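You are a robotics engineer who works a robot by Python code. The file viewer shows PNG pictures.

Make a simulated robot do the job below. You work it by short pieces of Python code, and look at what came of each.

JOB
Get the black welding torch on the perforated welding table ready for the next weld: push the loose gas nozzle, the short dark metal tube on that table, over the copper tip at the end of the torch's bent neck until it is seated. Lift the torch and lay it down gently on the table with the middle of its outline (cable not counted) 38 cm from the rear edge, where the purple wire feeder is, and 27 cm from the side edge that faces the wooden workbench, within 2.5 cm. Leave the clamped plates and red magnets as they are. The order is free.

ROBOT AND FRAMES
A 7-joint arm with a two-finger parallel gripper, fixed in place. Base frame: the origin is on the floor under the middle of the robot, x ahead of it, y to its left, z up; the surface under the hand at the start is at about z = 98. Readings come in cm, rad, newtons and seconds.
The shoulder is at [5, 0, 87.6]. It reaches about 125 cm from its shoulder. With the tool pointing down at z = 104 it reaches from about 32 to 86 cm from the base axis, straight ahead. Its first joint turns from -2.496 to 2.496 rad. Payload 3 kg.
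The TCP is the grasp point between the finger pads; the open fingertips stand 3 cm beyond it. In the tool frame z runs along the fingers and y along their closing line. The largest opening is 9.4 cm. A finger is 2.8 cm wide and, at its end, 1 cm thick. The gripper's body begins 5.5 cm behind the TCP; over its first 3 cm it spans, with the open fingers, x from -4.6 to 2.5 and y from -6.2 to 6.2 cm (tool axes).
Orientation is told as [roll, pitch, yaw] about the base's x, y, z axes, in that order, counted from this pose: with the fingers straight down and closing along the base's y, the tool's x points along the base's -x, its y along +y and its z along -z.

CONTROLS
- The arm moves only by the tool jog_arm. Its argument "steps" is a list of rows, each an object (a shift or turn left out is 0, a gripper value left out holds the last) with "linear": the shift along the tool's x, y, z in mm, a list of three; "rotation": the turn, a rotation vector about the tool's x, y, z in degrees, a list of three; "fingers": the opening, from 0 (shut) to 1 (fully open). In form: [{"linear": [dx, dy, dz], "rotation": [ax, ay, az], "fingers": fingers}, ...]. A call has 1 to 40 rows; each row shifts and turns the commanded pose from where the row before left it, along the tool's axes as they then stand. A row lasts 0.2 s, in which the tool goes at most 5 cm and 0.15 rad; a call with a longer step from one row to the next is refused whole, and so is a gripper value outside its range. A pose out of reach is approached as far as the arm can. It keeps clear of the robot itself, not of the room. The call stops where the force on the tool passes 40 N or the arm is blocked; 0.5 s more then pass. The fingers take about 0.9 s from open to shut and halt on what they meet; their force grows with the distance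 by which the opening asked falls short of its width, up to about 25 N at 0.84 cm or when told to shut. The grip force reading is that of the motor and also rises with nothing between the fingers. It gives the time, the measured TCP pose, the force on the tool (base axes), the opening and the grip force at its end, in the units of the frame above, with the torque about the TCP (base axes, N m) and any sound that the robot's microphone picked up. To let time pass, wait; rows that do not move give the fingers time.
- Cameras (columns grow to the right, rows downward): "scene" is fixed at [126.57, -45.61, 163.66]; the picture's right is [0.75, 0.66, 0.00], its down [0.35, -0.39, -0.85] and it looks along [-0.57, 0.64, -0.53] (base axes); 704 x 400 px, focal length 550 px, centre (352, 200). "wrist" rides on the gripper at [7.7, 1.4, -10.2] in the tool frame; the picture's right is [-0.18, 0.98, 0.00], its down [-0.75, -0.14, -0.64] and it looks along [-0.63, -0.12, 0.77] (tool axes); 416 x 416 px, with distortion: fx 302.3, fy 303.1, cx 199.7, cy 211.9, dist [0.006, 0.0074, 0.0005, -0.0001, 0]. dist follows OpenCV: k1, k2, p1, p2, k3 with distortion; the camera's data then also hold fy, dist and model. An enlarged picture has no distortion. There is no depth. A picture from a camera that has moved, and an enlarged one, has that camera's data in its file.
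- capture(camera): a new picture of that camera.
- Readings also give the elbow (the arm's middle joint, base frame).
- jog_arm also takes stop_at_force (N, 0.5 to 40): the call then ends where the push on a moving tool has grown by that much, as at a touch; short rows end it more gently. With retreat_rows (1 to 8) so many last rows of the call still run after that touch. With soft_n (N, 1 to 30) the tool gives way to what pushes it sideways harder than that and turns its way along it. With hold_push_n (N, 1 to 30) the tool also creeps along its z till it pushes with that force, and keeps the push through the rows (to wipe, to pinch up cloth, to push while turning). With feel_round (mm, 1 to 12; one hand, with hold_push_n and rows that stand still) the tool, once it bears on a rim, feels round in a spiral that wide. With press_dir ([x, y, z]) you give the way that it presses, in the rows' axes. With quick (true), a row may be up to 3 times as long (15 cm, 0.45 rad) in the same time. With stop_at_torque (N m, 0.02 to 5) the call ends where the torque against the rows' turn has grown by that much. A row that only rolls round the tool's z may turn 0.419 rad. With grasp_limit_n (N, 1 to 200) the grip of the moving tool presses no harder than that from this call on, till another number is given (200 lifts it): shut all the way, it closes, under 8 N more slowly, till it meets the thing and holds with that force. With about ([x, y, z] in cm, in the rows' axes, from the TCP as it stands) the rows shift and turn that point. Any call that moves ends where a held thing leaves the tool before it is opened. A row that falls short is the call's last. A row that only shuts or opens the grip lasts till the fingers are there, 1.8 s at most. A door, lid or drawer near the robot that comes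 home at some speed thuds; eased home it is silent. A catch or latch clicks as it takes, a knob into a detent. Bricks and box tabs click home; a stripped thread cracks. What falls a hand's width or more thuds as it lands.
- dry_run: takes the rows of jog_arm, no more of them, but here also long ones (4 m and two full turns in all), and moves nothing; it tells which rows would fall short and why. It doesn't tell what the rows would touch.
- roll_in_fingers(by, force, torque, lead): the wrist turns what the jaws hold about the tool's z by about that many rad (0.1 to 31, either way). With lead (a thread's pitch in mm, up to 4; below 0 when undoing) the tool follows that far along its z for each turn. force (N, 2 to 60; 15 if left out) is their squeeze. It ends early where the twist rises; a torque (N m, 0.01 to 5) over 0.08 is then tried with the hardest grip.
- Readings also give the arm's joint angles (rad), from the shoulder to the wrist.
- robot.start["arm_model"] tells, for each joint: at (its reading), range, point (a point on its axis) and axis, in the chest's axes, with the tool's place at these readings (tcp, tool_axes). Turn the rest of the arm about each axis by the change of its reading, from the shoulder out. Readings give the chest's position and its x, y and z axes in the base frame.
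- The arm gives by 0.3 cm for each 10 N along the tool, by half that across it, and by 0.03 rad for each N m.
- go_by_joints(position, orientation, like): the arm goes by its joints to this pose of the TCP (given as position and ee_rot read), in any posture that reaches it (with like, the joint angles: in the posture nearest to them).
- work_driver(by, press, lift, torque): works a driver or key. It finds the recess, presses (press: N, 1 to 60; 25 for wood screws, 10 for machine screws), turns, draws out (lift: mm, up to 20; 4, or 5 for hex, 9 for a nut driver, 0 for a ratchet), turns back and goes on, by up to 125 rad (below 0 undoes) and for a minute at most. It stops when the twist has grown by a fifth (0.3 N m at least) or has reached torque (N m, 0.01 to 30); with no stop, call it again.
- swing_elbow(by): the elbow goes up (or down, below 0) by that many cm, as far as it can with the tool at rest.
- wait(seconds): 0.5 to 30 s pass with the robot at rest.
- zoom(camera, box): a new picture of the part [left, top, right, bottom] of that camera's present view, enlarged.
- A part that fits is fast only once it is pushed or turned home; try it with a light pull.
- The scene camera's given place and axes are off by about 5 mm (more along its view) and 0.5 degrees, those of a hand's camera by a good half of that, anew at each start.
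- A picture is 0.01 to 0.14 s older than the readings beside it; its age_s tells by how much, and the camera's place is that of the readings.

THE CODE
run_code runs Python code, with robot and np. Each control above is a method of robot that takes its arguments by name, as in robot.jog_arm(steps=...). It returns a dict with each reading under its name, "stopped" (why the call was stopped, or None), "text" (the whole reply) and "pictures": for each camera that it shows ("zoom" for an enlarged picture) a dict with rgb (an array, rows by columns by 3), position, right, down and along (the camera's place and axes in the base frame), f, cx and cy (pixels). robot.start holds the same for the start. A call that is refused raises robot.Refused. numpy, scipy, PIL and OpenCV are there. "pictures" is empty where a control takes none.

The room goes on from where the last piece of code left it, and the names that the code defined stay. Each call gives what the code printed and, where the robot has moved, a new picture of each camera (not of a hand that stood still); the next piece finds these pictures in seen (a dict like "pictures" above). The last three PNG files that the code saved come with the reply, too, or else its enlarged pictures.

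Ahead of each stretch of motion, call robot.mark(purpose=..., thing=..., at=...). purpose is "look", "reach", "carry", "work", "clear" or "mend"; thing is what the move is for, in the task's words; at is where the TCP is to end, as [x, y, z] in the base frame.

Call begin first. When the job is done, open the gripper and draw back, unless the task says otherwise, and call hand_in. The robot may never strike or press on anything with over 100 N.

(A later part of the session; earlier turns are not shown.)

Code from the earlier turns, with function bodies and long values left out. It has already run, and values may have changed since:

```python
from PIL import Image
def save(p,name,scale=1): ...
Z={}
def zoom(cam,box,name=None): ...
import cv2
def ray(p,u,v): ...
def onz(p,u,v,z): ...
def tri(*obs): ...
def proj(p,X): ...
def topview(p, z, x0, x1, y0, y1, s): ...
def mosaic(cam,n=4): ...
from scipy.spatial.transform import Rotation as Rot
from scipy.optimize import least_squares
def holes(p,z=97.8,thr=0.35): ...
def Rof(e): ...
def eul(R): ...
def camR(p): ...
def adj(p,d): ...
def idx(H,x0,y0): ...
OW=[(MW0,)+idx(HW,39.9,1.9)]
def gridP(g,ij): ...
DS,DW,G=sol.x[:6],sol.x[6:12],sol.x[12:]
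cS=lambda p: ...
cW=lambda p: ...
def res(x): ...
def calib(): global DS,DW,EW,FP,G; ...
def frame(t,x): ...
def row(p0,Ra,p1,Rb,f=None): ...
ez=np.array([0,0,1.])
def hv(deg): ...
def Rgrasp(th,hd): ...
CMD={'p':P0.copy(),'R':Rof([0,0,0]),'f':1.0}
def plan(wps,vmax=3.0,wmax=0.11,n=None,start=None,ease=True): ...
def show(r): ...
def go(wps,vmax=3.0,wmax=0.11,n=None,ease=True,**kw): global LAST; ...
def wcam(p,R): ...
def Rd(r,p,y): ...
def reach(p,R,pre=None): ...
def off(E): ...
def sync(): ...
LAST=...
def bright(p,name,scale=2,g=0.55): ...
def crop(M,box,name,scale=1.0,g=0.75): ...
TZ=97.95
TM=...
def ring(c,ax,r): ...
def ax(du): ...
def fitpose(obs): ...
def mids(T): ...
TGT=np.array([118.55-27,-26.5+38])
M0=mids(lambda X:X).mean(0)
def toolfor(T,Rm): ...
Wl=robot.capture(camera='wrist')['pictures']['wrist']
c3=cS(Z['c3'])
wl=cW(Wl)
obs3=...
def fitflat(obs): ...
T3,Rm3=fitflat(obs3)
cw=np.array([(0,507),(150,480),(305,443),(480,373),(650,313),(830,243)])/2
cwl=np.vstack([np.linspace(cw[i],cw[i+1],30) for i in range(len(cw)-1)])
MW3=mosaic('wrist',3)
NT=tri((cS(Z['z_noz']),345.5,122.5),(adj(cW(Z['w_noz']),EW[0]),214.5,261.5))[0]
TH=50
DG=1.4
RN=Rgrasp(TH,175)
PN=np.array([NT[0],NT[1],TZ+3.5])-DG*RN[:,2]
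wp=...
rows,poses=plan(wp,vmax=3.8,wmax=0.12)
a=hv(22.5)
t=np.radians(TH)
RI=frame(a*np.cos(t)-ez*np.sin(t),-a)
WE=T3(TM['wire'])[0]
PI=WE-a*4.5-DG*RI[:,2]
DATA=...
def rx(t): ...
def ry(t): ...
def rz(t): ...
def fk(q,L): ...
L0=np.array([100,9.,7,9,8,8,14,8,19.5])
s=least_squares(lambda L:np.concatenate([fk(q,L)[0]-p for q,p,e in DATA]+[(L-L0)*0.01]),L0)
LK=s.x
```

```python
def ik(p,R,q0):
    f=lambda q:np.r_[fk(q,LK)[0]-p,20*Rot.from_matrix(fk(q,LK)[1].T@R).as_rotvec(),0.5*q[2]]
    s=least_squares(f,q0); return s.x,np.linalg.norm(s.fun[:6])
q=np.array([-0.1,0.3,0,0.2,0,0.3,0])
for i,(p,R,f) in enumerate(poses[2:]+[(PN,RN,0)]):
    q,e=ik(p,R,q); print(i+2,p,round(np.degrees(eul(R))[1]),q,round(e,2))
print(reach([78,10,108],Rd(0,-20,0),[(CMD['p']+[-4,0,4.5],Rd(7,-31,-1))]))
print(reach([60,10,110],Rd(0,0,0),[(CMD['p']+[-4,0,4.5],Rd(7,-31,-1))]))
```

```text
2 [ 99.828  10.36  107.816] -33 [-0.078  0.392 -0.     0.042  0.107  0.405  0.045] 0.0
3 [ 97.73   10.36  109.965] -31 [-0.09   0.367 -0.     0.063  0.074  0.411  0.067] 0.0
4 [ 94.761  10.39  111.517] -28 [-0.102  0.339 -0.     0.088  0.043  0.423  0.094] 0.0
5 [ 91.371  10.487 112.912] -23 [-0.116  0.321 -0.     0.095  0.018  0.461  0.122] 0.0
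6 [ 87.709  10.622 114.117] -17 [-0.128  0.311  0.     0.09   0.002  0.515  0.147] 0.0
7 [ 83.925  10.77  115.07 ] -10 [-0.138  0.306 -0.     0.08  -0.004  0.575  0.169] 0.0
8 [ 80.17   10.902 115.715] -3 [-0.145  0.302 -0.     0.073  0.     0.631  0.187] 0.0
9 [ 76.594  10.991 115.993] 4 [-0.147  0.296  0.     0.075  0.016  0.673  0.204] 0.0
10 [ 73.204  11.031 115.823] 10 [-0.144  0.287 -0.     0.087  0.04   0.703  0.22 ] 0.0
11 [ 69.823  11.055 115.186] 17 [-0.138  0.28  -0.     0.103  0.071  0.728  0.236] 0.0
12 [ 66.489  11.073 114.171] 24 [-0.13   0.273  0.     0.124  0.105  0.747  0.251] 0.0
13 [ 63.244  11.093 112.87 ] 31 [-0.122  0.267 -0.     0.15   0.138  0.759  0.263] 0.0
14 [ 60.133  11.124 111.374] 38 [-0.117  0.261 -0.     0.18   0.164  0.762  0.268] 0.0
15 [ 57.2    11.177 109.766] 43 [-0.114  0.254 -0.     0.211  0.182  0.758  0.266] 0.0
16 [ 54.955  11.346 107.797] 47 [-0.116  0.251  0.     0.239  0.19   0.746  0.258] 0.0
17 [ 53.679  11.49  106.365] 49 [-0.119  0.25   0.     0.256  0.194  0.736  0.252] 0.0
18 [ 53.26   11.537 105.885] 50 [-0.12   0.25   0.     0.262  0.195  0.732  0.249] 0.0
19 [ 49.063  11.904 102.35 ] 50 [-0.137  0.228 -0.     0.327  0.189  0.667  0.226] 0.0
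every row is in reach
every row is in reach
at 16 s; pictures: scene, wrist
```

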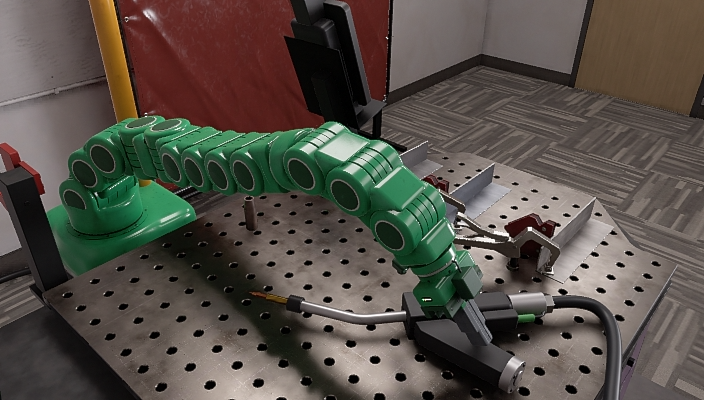

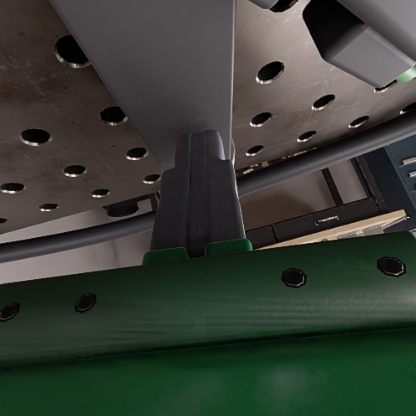

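```python
for th in (45,50):
    for hd in (175,160,150,140,130):
        R_=Rgrasp(th,hd); p_=np.array([NT[0],NT[1],TZ+3.5])-DG*R_[:,2]
        print(th,hd,[ik(pp,R_,np.array([-0.1,0.25,0,0.3,0.3,0.6,0.2]))[0][5].round(3) for pp in (p_,p_-5.5*R_[:,2],p_+4*ez)])
def jac(q):
    p,R,_=fk(q,LK); J=np.zeros((6,7))
    for i in range(7):
        d=q.copy(); d[i]+=1e-5; p2,R2,_=fk(d,LK); J[:3,i]=(p2-p)/1e-5; J[3:,i]=20*Rot.from_matrix(R2@R.T).as_rotvec()/1e-5
    return p,R,J
def follow(poses,q):
    q=np.array(q,float); out=[]
    for p,R,f in poses:
        for _ in range(30):
            p0,R0_,J=jac(q); e=np.r_[p-p0,20*Rot.from_matrix(R@R0_.T).as_rotvec()]
            q=q+0.5*J.T@np.linalg.solve(J@J.T+1.0*np.eye(6),e)
        out.append(q.copy())
    return np.array(out)
TH=48
RN=Rgrasp(TH,145); PN=np.array([NT[0],NT[1],TZ+3.5])-DG*RN[:,2]
wp=[(CMD['p']+[-4.5,0,4],Rd(7,-33,-2),0.12),((76,9.5,113),Rd(0,-8,-14),0.55),(PN-11.5*RN[:,2],Rd(0,33,-31),0.55),(PN-5.5*RN[:,2],RN,0.55)]
rows,poses=plan(wp,vmax=3.8,wmax=0.12)
print(len(rows),robot.dry_run(steps=rows+[row(poses[-1][0],RN,PN,RN)])['text'])
for (p,R,f),q in zip(poses,follow(poses,LAST['joint angles'])): print(p,q,fk(q,LK)[2][7])
```

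```text
45 175 [np.float64(0.635), np.float64(0.699), np.float64(0.67)]
45 160 [np.float64(0.607), np.float64(0.667), np.float64(0.64)]
45 150 [np.float64(0.581), np.float64(0.639), np.float64(0.614)]
45 140 [np.float64(0.551), np.float64(0.606), np.float64(0.584)]
45 130 [np.float64(0.519), np.float64(0.571), np.float64(0.55)]
50 175 [np.float64(0.667), np.float64(0.732), np.float64(0.701)]
50 160 [np.float64(0.636), np.float64(0.696), np.float64(0.668)]
50 150 [np.float64(0.608), np.float64(0.665), np.float64(0.64)]
50 140 [np.float64(0.577), np.float64(0.631), np.float64(0.607)]
50 130 [np.float64(0.542), np.float64(0.593), np.float64(0.572)]
19 every row is in reach
[101.34  10.36 105.71] [-0.341  0.461  0.18  -0.059  0.121  0.468 -0.05 ] [ 53.493   6.586 117.294]
[100.903  10.36  106.205] [-0.375  0.453  0.199 -0.052  0.102  0.465 -0.057] [ 52.986   7.044 118.107]
[ 99.562  10.36  107.703] [-0.454  0.429  0.24  -0.03   0.037  0.456 -0.067] [ 51.501   8.054 120.451]
[ 97.153  10.36  109.587] [-0.56   0.387  0.292  0.008 -0.09   0.435 -0.056] [ 48.883   8.984 124.171]
[ 93.84   10.328 110.616] [-0.659  0.337  0.338  0.054 -0.263  0.414  0.003] [ 45.781   9.011 127.987]
[ 90.146  10.228 111.476] [-0.718  0.298  0.361  0.085 -0.416  0.421  0.098] [ 43.318   8.531 130.865]
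[ 86.247  10.074 112.163] [-0.748  0.267  0.368  0.107 -0.528  0.446  0.196] [ 41.386   7.845 133.155]
[ 82.315   9.88  112.657] [-0.76   0.243  0.366  0.124 -0.592  0.481  0.283] [ 39.885   7.106 134.934]
[ 78.527   9.662 112.939] [-0.766  0.224  0.366  0.137 -0.625  0.516  0.356] [ 38.667   6.28  136.274]
[ 75.033   9.424 112.993] [-0.77   0.206  0.371  0.15  -0.641  0.545  0.421] [ 37.587   5.187 137.292]
[ 71.563   9.007 112.864] [-0.773  0.188  0.382  0.163 -0.646  0.573  0.483] [ 36.596   3.712 138.017]
[ 68.08    8.431 112.584] [-0.775  0.171  0.402  0.174 -0.642  0.6    0.543] [ 35.717   1.906 138.398]
[ 64.698   7.794 112.168] [-0.775  0.155  0.427  0.183 -0.633  0.626  0.602] [ 34.966  -0.126 138.398]
[ 61.531   7.195 111.63 ] [-0.774  0.14   0.458  0.19  -0.619  0.65   0.659] [ 34.355  -2.241 138.003]
[ 58.694   6.734 110.987] [-0.772  0.128  0.491  0.195 -0.603  0.672  0.711] [ 33.912  -4.244 137.231]
[ 56.301   6.507 110.253] [-0.772  0.119  0.525  0.197 -0.584  0.692  0.755] [ 33.692  -5.899 136.149]
[ 54.39    6.924 109.094] [-0.777  0.116  0.561  0.198 -0.557  0.706  0.795] [ 33.797  -7.036 134.675]
[ 53.076   8.017 107.488] [-0.787  0.118  0.597  0.2   -0.527  0.711  0.83 ] [ 34.147  -7.623 132.973]
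[ 52.401   8.798 106.42 ] [-0.796  0.121  0.618  0.2   -0.507  0.713  0.846] [ 34.436  -7.801 131.827]
[ 52.195   9.057 106.067] [-0.799  0.122  0.626  0.2   -0.499  0.713  0.85 ] [ 34.54   -7.832 131.436]
at 16 s; pictures: scene, wrist
```

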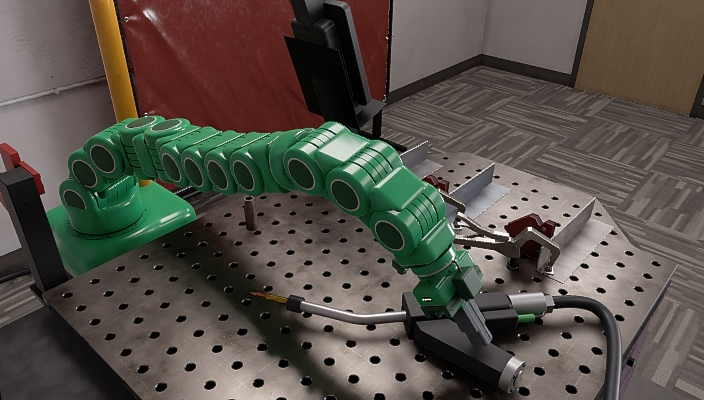

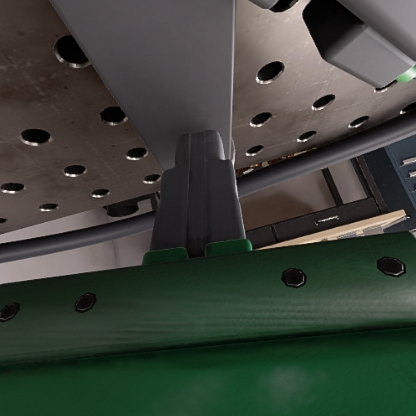

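```python
robot.mark(purpose='reach',thing='gas nozzle',at=[float(v) for v in PN])
r=go(wp,vmax=3.8,wmax=0.12)
MW4=mosaic('wrist',3); save(MW4,'MW4.png')
```

```text
19 rows; aim [ 52.195   9.057 106.067] [-0.     0.838 -0.611]
time: 20.5
position: [52.28, 9.17, 106.14]
ee_rot: [-0.003, 0.842, -0.618]
contact_force: [-0.1, 0.3, -1.2]
wrist_torque: [-0.01, 0.01, 0.0]
opening: 5.07
gripper_force: 0.0
joint angles: [-0.454, 0.169, 0.442, 0.29, -0.19, 0.656, 0.796]
elbow: [44.77, -8.65, 134.85]
joints allow a turn about the tool's z of: [2.443, -3.84]
chest position: [0.06, -0.07, 96.37]
chest axes: [[1.0, -0.0004, -0.0001], [0.0004, 1.0, 0.0], [0.0001, 0.0, 1.0]]
at 20 s; pictures: scene, wrist, MW4.png
```

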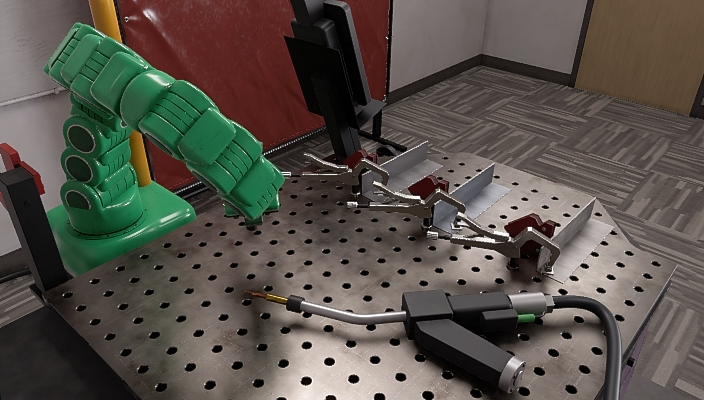

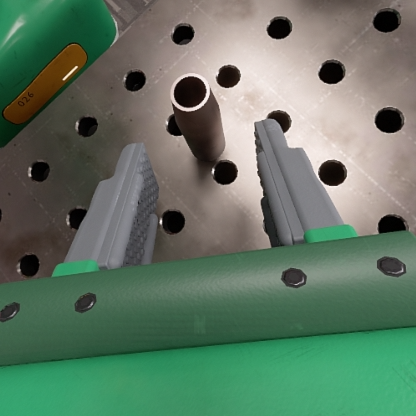

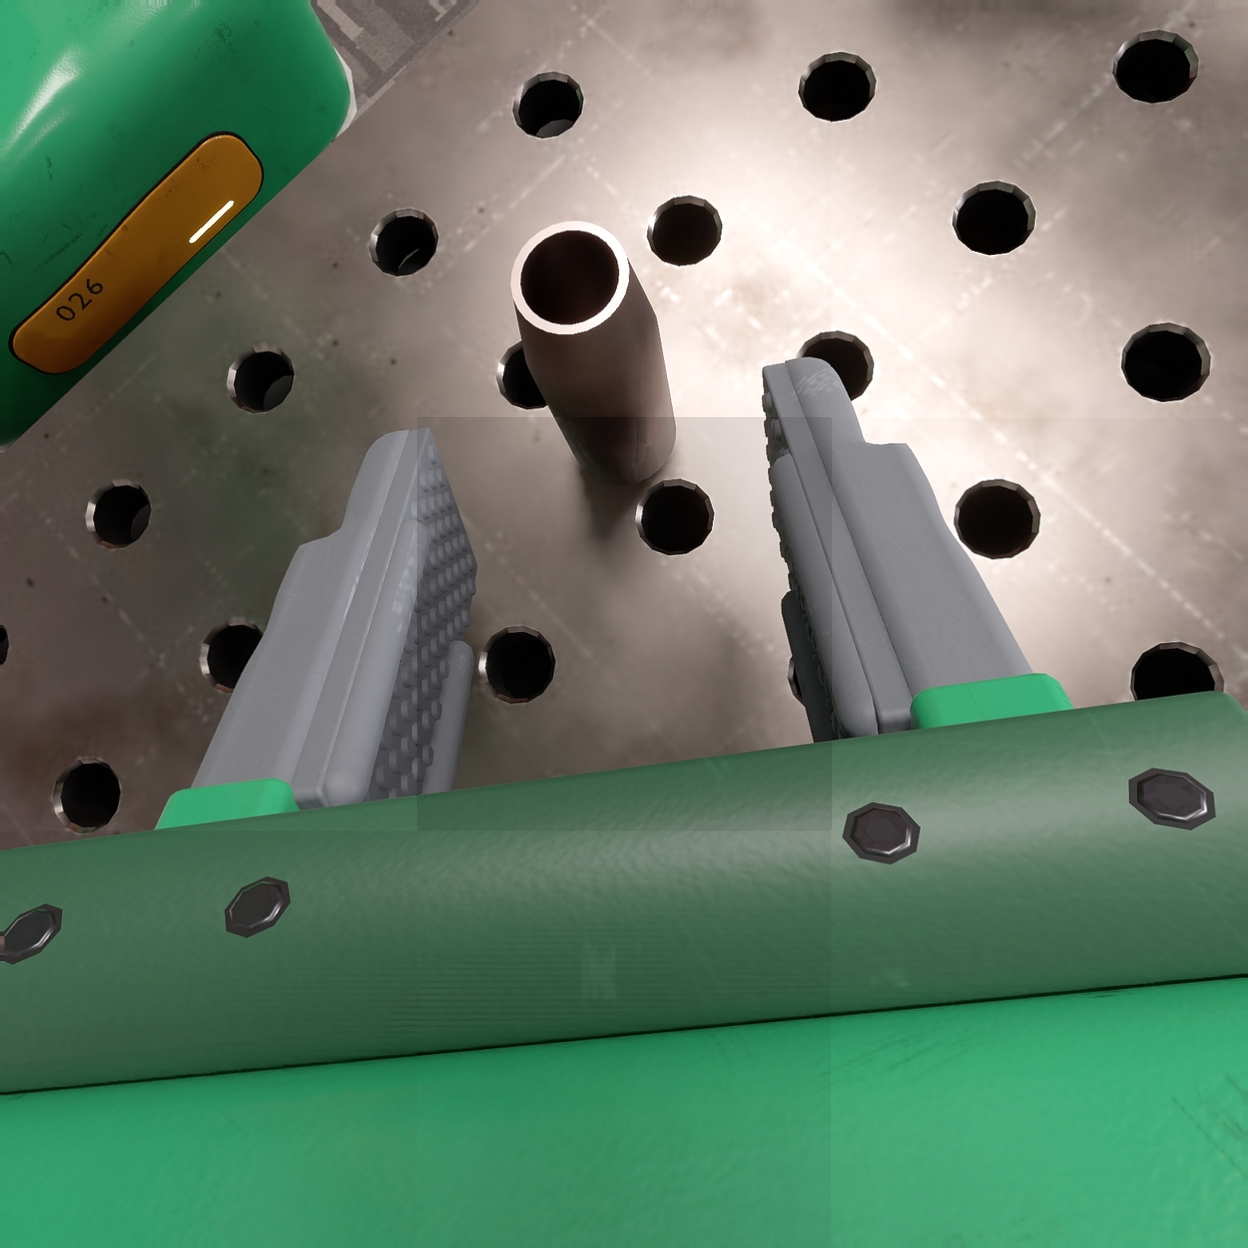

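```python
H=holes(cW(MW4),G[2]); print(len(H)); print(H[:,2:4])
print('before',onz(cW(MW4),570.5,278,NT[2]),NT)
if len(H)>=4: OW.append((MW4,)+idx(H,G[0],G[1])); calib()
print(tri((cS(Z['z_noz']),345.5,122.5),(adj(cW(Z['w_noz']),EW[0]),214.5,261.5),(adj(cW(MW4),EW[-1]),570.5,278)))
N2=onz(cW(MW4),570.5,278,NT[2]); print('after',N2, 'lateral',(N2-PN)@RN[:,1])
```

```text
10
[[45.228 -3.517]
 [50.266  6.528]
 [50.273 11.518]
 [55.284 16.554]
 [55.265 21.549]
 [40.205 11.512]
 [45.181 16.562]
 [50.241 21.556]
 [45.203 21.562]
 [50.245 26.588]]
before [ 47.917  12.019 105.187] [ 47.994  11.998 105.187]
[ 0.193  0.    -0.358  0.001  0.003 -0.006] [-0.362  0.337  0.241 -0.002 -0.001  0.006] [40.306  1.518 97.927 -0.   ] [1.376 4.812 2.943] 0.4913215315368704
[[-0.013  0.01   0.028 -0.413 -0.057 -0.642]
 [-0.003  0.004 -0.067  0.596 -0.094  0.13 ]
 [ 0.02   0.003  0.022 -0.349  0.19   0.566]]
(array([ 47.997,  11.994, 105.232]), [0.007264049932117168, 0.006067736256992631, 0.00965709618085952])
after [ 47.932  12.006 105.187] lateral -0.029533848811694113
at 20 s; pictures: none, as the robot has not moved
```

```python
sync(); PN=np.array([47.94,12.005,TZ+3.55])-DG*RN[:,2]
r=go([(PN,RN,0.42)],vmax=1.6)
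if not r['stopped'] and abs((np.array(r['position'])-PN)@RN[:,1])<0.25:
    r=robot.jog_arm(steps=[{'fingers':0.0}]); LAST=r; CMD['f']=0.0; show(r)
MW5=mosaic('wrist',3); save(MW5,'MW5.png')
```

```text
7 rows; aim [ 48.792  11.408 102.437] [-0.     0.838 -0.611]
time: 22.3
position: [48.63, 11.2, 102.41]
ee_rot: [-0.002, 0.835, -0.608]
contact_force: [-0.5, -0.5, -1.0]
wrist_torque: [0.0, 0.02, 0.0]
opening: 4.05
gripper_force: 0.0
joint angles: [-0.403, 0.155, 0.447, 0.358, -0.22, 0.586, 0.831]
elbow: [43.64, -9.39, 133.46]
joints allow a turn about the tool's z of: [2.618, -3.84]
chest position: [0.06, -0.07, 96.37]
chest axes: [[1.0, -0.0004, -0.0001], [0.0004, 1.0, 0.0], [0.0001, 0.0, 1.0]]
at 22 s; pictures: scene, wrist, MW5.png
```

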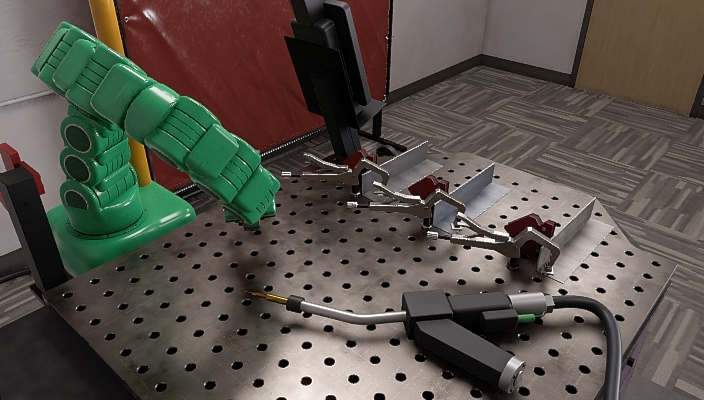

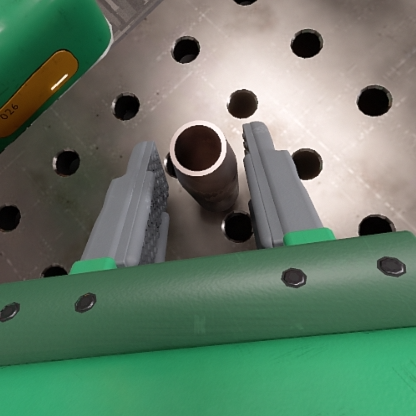

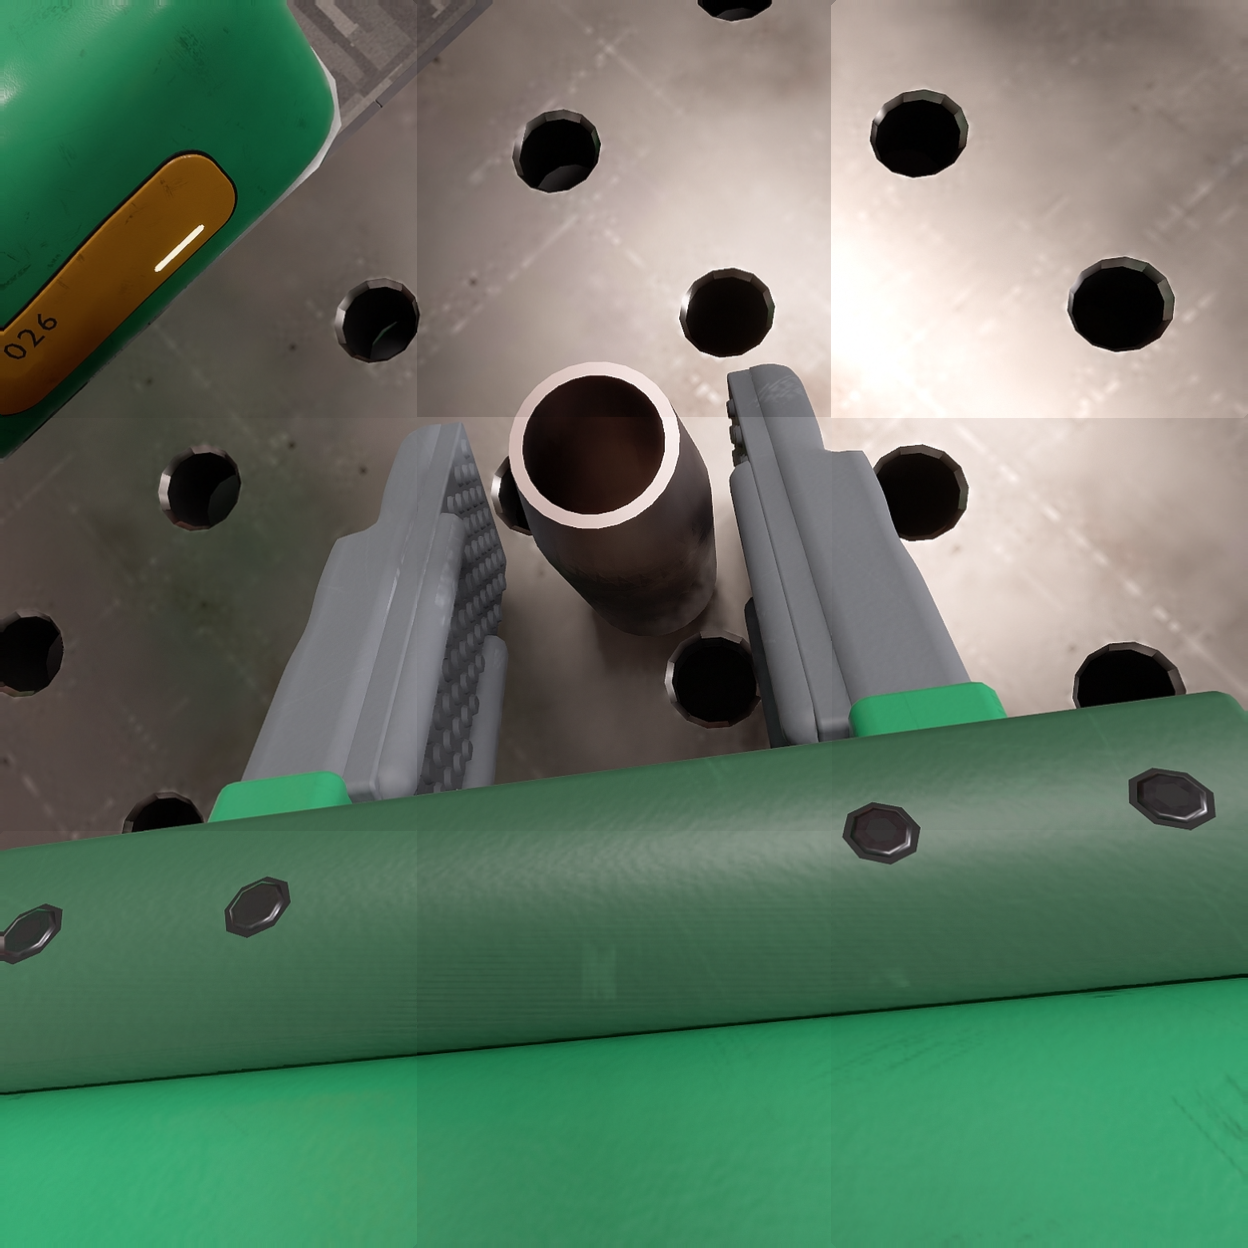

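```python
r=robot.jog_arm(steps=[{'linear':[0,2.0,0],'fingers':0.36},{'fingers':0.0}]); LAST=r; CMD['f']=0.0; show(r)
MW5=mosaic('wrist',3); save(MW5,'MW5.png')
```

```text
time: 22.9
position: [48.72, 11.23, 102.46]
ee_rot: [-0.002, 0.835, -0.608]
contact_force: [-0.2, -1.0, -0.5]
wrist_torque: [0.03, -0.02, 0.01]
opening: 2.73
gripper_force: 24.3
joint angles: [-0.405, 0.155, 0.447, 0.358, -0.218, 0.586, 0.829]
elbow: [43.86, -9.45, 133.46]
joints allow a turn about the tool's z of: [2.618, -3.84]
chest position: [0.06, -0.07, 96.37]
chest axes: [[1.0, -0.0004, -0.0001], [0.0004, 1.0, 0.0], [0.0001, 0.0, 1.0]]
at 23 s; pictures: scene, wrist, MW5.png
```

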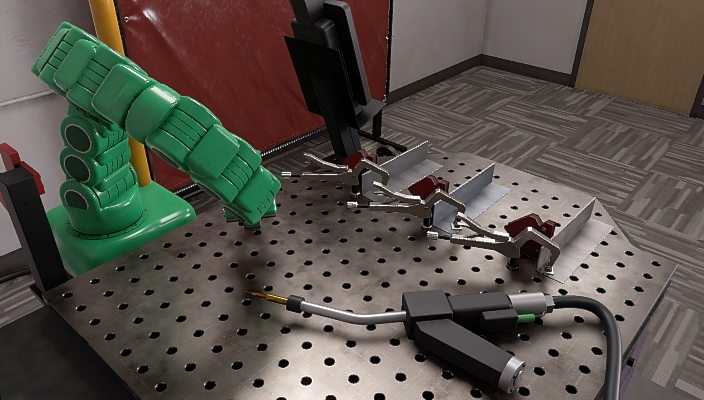

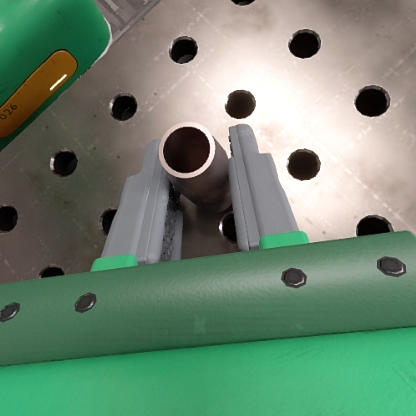

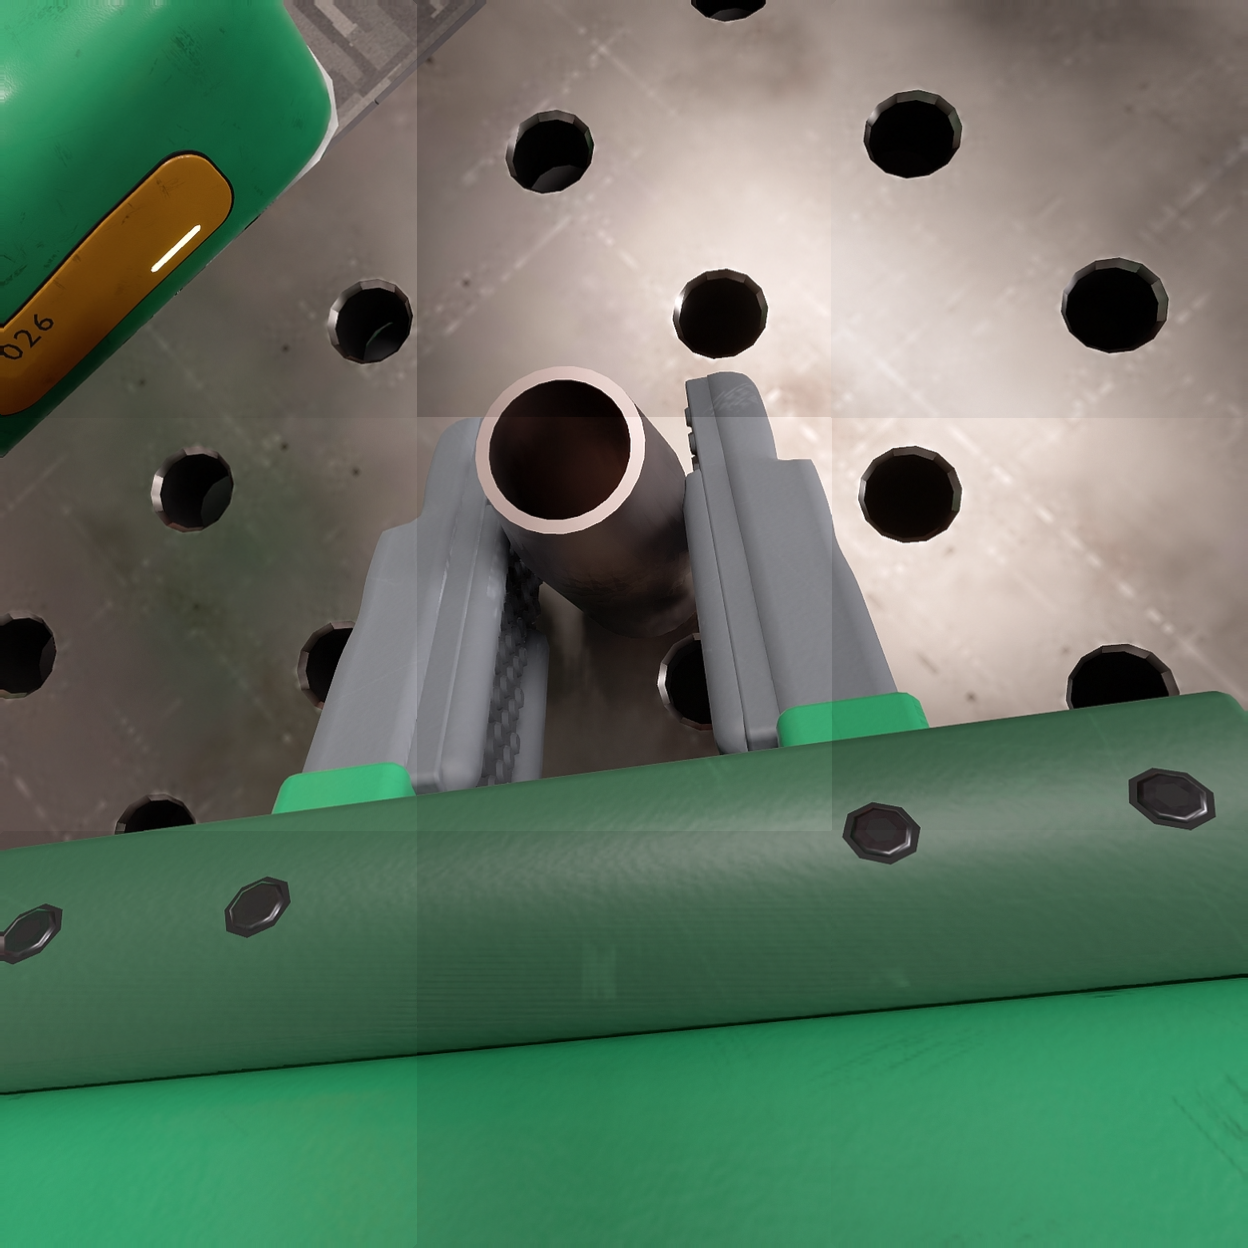

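```python
Rm_=Rof([-0.003,0.842,-0.618]); pm_=np.array([52.28,9.17,106.14]); pc_=np.array([52.195,9.057,106.067])
Rtrue=RN@Rm_.T@RN; ptrue=pc_+RN@Rm_.T@(PN-pm_)+0.2*Rtrue[:,1]
CMD.update(p=ptrue,R=Rtrue,f=0.0); print(ptrue,eul(Rtrue))
a=hv(22.5); t=np.radians(TH); RI=frame(a*np.cos(t)-ez*np.sin(t),-a); WE=T3(TM['wire'])[0]
PI=WE-a*3.55-DG*RI[:,2]   # wide end at the wire's end
wp=[(ptrue+[0.1,-0.6,3.5],Rd(0,45,-34),0),((52,2,109.5),Rd(0,3,-6),0),(PI-3*a+3*ez,RI,0)]
rows,poses=plan(wp,vmax=2.5,wmax=0.12)
d=robot.dry_run(steps=rows+[row(poses[-1][0],RI,PI,RI),row(PI,RI,PI+10*a,RI)]); print(len(rows),d['text'])
if 'every row' in d['text']:
    robot.mark(purpose='carry',thing='gas nozzle',at=[float(v) for v in PI])
    r=go(wp,vmax=2.5,wmax=0.12)
    zoom('wrist',[130,60,290,220],'w_i'); bright(Z['w_i'],'w_i.png',2.5,0.8)
    zoom('scene',[180,235,320,315],'s_i'); bright(Z['s_i'],'s_i.png',2,0.8)
```

```text
[ 48.827  11.44  102.346] [ 0.003  0.834 -0.604]
20 every row is in reach
20 rows; aim [ 58.445  -6.931 105.12 ] [-0.    -0.733  0.393]
time: 27.4
position: [58.5, -7.12, 105.1]
ee_rot: [0.002, -0.733, 0.395]
contact_force: [0.7, -1.1, -0.6]
wrist_torque: [0.01, -0.01, -0.03]
opening: 2.73
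gripper_force: 24.7
joint angles: [0.271, 0.026, 0.429, 0.583, -1.019, 0.103, -0.058]
elbow: [22.69, -21.64, 137.57]
joints allow a turn about the tool's z of: [4.887, -3.142]
chest position: [0.05, -0.07, 96.37]
chest axes: [[1.0, -0.0004, 0.0], [0.0004, 1.0, 0.0], [0.0, 0.0, 1.0]]
w_i {'position': array([ 46.41, -10.38, 107.62]), 'right': array([-0.253,  0.959,  0.125]), 'down': array([ 0.177, -0.081,  0.981]), 'along': array([ 0.951,  0.271, -0.149]), 'f': 786.1, 'cx': 181.1, 'cy': 394.1, 'age_s': 0.11, 'rgb': (416, 416, 3)}
s_i {'position': array([126.57, -45.61, 163.66]), 'right': array([0.748, 0.664, 0.   ]), 'down': array([ 0.349, -0.393, -0.851]), 'along': array([-0.565,  0.636, -0.525]), 'f': 2747.5, 'cx': 862.0, 'cy': -175.0, 'age_s': 0.124, 'rgb': (400, 704, 3)}
at 27 s; pictures: scene, wrist, w_i.png, s_i.png
```

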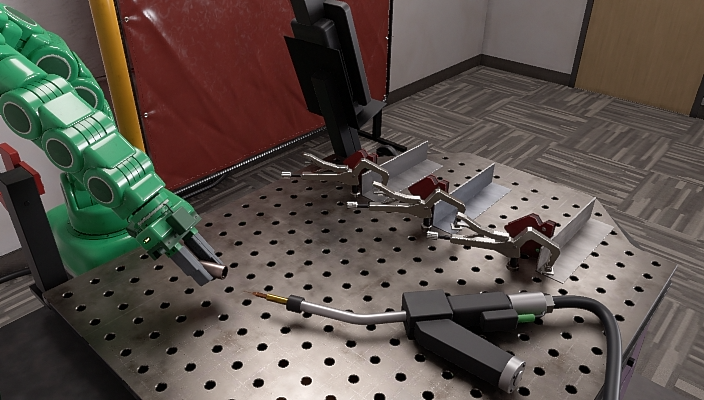

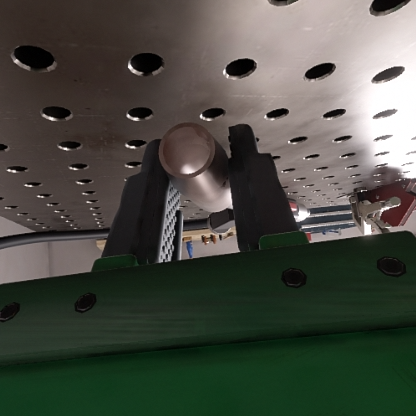

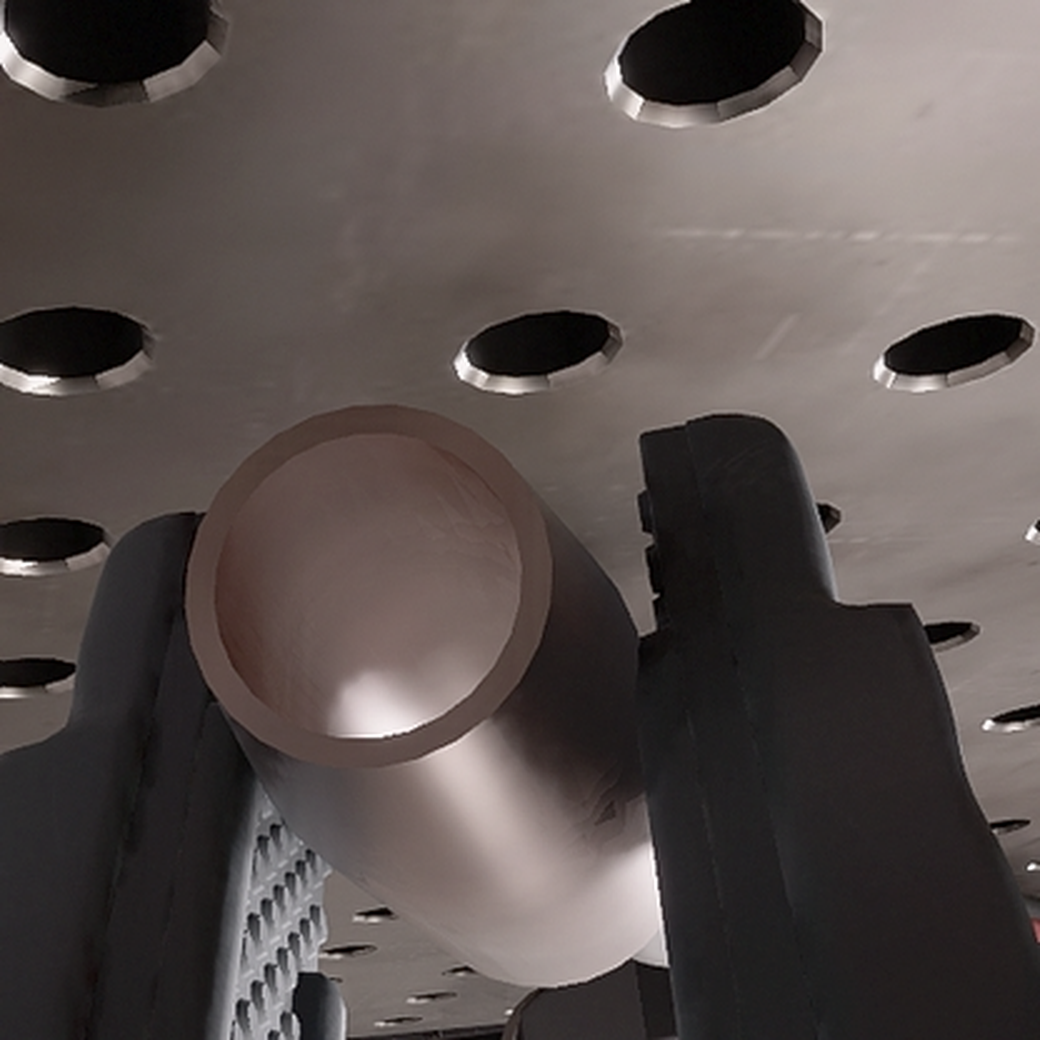

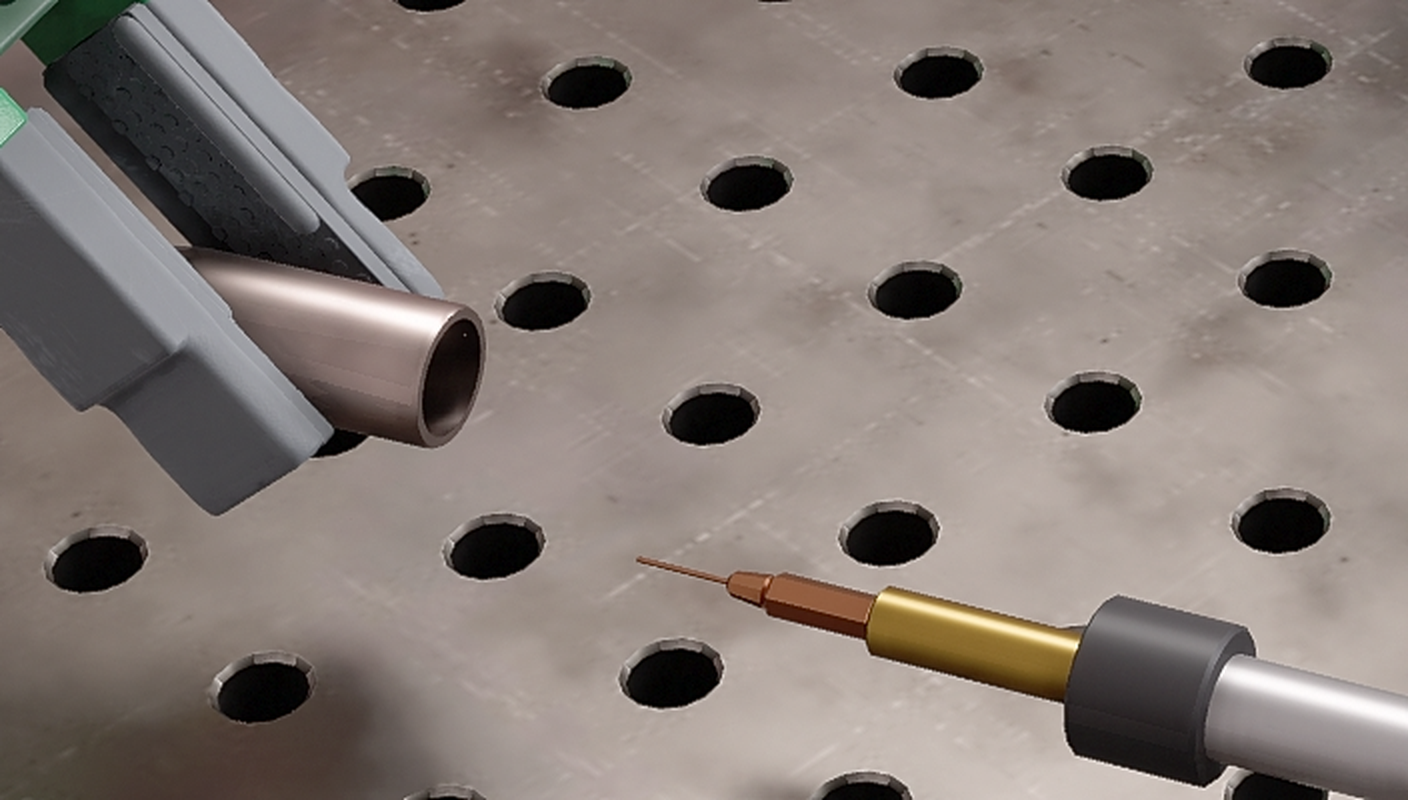

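```python
wi,si=cW(Z['w_i']),cS(Z['s_i'])
def circ(c,ax,r,n=180):
    ax=ax/np.linalg.norm(ax); e1=np.cross(ax,ez);e1/=np.linalg.norm(e1);e2=np.cross(e1,ax); t=np.linspace(0,2*np.pi,n)[:,None]
    return c+r*(e1*np.cos(t)+e2*np.sin(t))
def rad(p,uv,c,ax):
    o,d=ray(p,*uv); X=o+d*((c-o)@ax)/(d@ax); return np.linalg.norm(X-c)
def ldist(p,uv,c,ax):
    o,d=ray(p,*uv); n=np.cross(d,ax); return abs((c-o)@n)/np.linalg.norm(n)
near=np.array([(187,590),(552,575),(372,405),(365,768),(495,455),(243,718)])/2.5
far=np.array([(545,987),(500,978),(630,958),(660,930)])/2.5
mouth=np.array([(464,303),(486,350),(437,447),(417,403)])/2
side=np.array([(300,268),(440,300),(340,427),(420,444)])/2
def fN(x):
    m=x[:3]; ax=np.array([np.cos(x[3])*np.cos(x[4]),np.sin(x[3])*np.cos(x[4]),np.sin(x[4])]); L,r0,r1=x[5:8]
    return np.r_[[(rad(wi,u,m-L*ax,ax)-r0)/0.01 for u in near],[(rad(wi,u,m,ax)-r1)/0.02 for u in far],[(rad(si,u,m,ax)-r1)/0.05 for u in mouth],[(ldist(si,u,m,ax)-r1)/0.04 for u in side],(L-7.24)/0.05,(r0-0.94)/0.015,(r1-1.2)/0.02]
s=least_squares(fN,[62.6,-5.3,104.1,0.39,0,7.24,0.94,1.2]); print(s.x,np.degrees(s.x[3:5]),np.round(s.fun,1))
Pn=np.array(LAST['position']);Rn=Rof(LAST['ee_rot'])
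x=s.x; axN=np.array([np.cos(x[3])*np.cos(x[4]),np.sin(x[3])*np.cos(x[4]),np.sin(x[4])])
MOUTH_T=Rn.T@(x[:3]-Pn); AX_T=Rn.T@axN; print('in tool',MOUTH_T,AX_T,MOUTH_T-x[5]*AX_T)
print('tip start z',tri((cS(Z['z_tip']),20,184),(adj(cW(Z['w_tip']),EW[0]),41,78)),tri((cS(Z['z_tip']),72,190),(adj(cW(Z['w_tip']),EW[0]),89,115)))
for uv in [(637,559),(730,582),(878,620),(1072,664)]: print(onz(si,uv[0]/2,uv[1]/2,101.14))
print(fk(np.array(LAST['joint angles']),LK)[2][6:])
MW6=mosaic('wrist',3); H=holes(cW(MW6),G[2]); print(H[:,2:5])
```

```text
[ 62.546  -5.249 104.272   0.43   -0.013   7.225   0.934   1.225] [24.639 -0.734] [ 0.7  0.9  0.9  0.9 -1.9 -1.8  0.5 -0.6  0.6  1.2  0.2 -0.9  0.4 -0.4 -0.9 -1.3  1.2  0.7 -0.3 -0.4  1.3]
in tool [-2.756  0.163  3.596] [-0.734  0.034  0.678] [ 2.548 -0.08  -1.304]
tip start z (array([ 48.25 ,  -9.033, 101.145]), [0.008411539456528342, 0.008411539456535803]) (array([ 49.8  ,  -8.085, 101.164]), [0.021270076622016538, 0.021270076622023362])
[ 65.523  -4.058 101.14 ]
[ 67.16   -3.372 101.14 ]
[ 69.757  -2.316 101.14 ]
[ 72.991  -0.863 101.14 ]
[[  7.749 -16.06  138.071]
 [ 14.144 -20.241 139.51 ]
 [ 21.706 -21.26  138.015]
 [ 34.227 -16.275 130.106]
 [ 40.454 -13.754 125.171]
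 [ 46.162 -11.398 119.573]]
[[ 65.789  -3.357   0.704]
 [ 60.683  -3.367   0.768]
 [ 60.658 -13.561   0.763]]
at 27 s; pictures: 241_zoom.png, 242_zoom.png, 243_zoom.png
```

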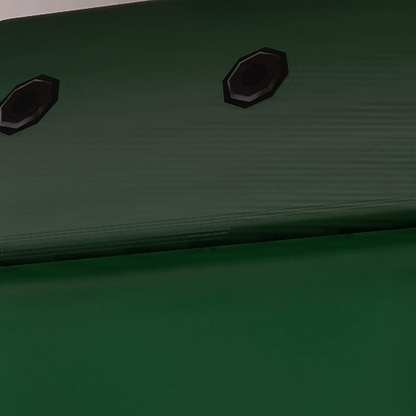

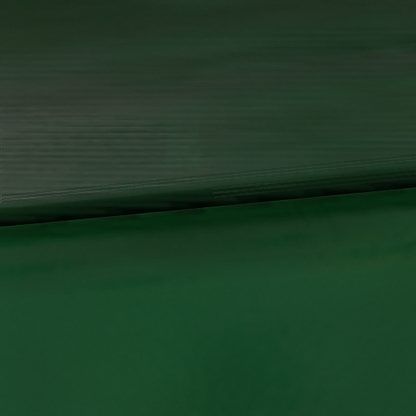

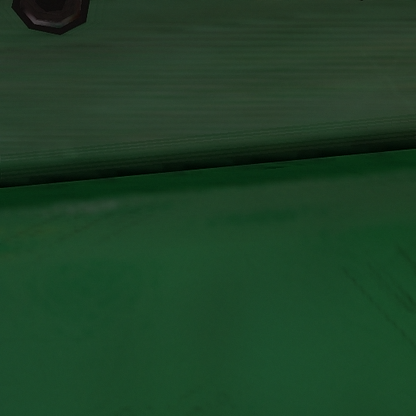

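```python
def overlay(p,curves,name,scale=2,g=0.8):
    im=(255*(np.asarray(p['rgb'])/255.)**g).astype(np.uint8); im=np.ascontiguousarray(cv2.resize(im,None,fx=scale,fy=scale,interpolation=cv2.INTER_CUBIC))
    for C,col in curves:
        C=np.atleast_2d(C)
        if ((C-p['position'])@p['along']<1).any(): continue
        u=proj(p,C)*scale-0.5
        if len(C)==1: cv2.circle(im,tuple(int(v) for v in np.round(u[0])),4,col,1,cv2.LINE_AA)
        else: cv2.polylines(im,[np.round(u*8).astype(np.int32)],False,col,1,cv2.LINE_AA,3)
    Image.fromarray(im).save(name)
def hring(c,r=0.92):
    t=np.linspace(0,2*np.pi,40); return np.stack([c[0]+r*np.cos(t),c[1]+r*np.sin(t),np.full(40,c[2])],1)
GH=gridP(G,np.array([(i,j) for i in range(0,12) for j in range(-5,4)],float))
cur=[(hring(c),(0,255,0)) for c in GH]
fing=[(Pn+np.array([[sx*1.38,sy*1.455,2.95] for sx in (-1,1)])@Rn.T,(255,255,0)) for sy in (-1,1)]
noz=[(circ(x[:3],axN,1.21),(255,0,0)),(circ(x[:3]-7.225*axN,axN,0.934),(255,0,0))]
overlay(cW(MW6),cur+fing+noz,'o1.png',1); overlay(si,cur+fing+noz,'o2.png',2)
```

```text
at 27 s; pictures: o1.png, o2.png
```

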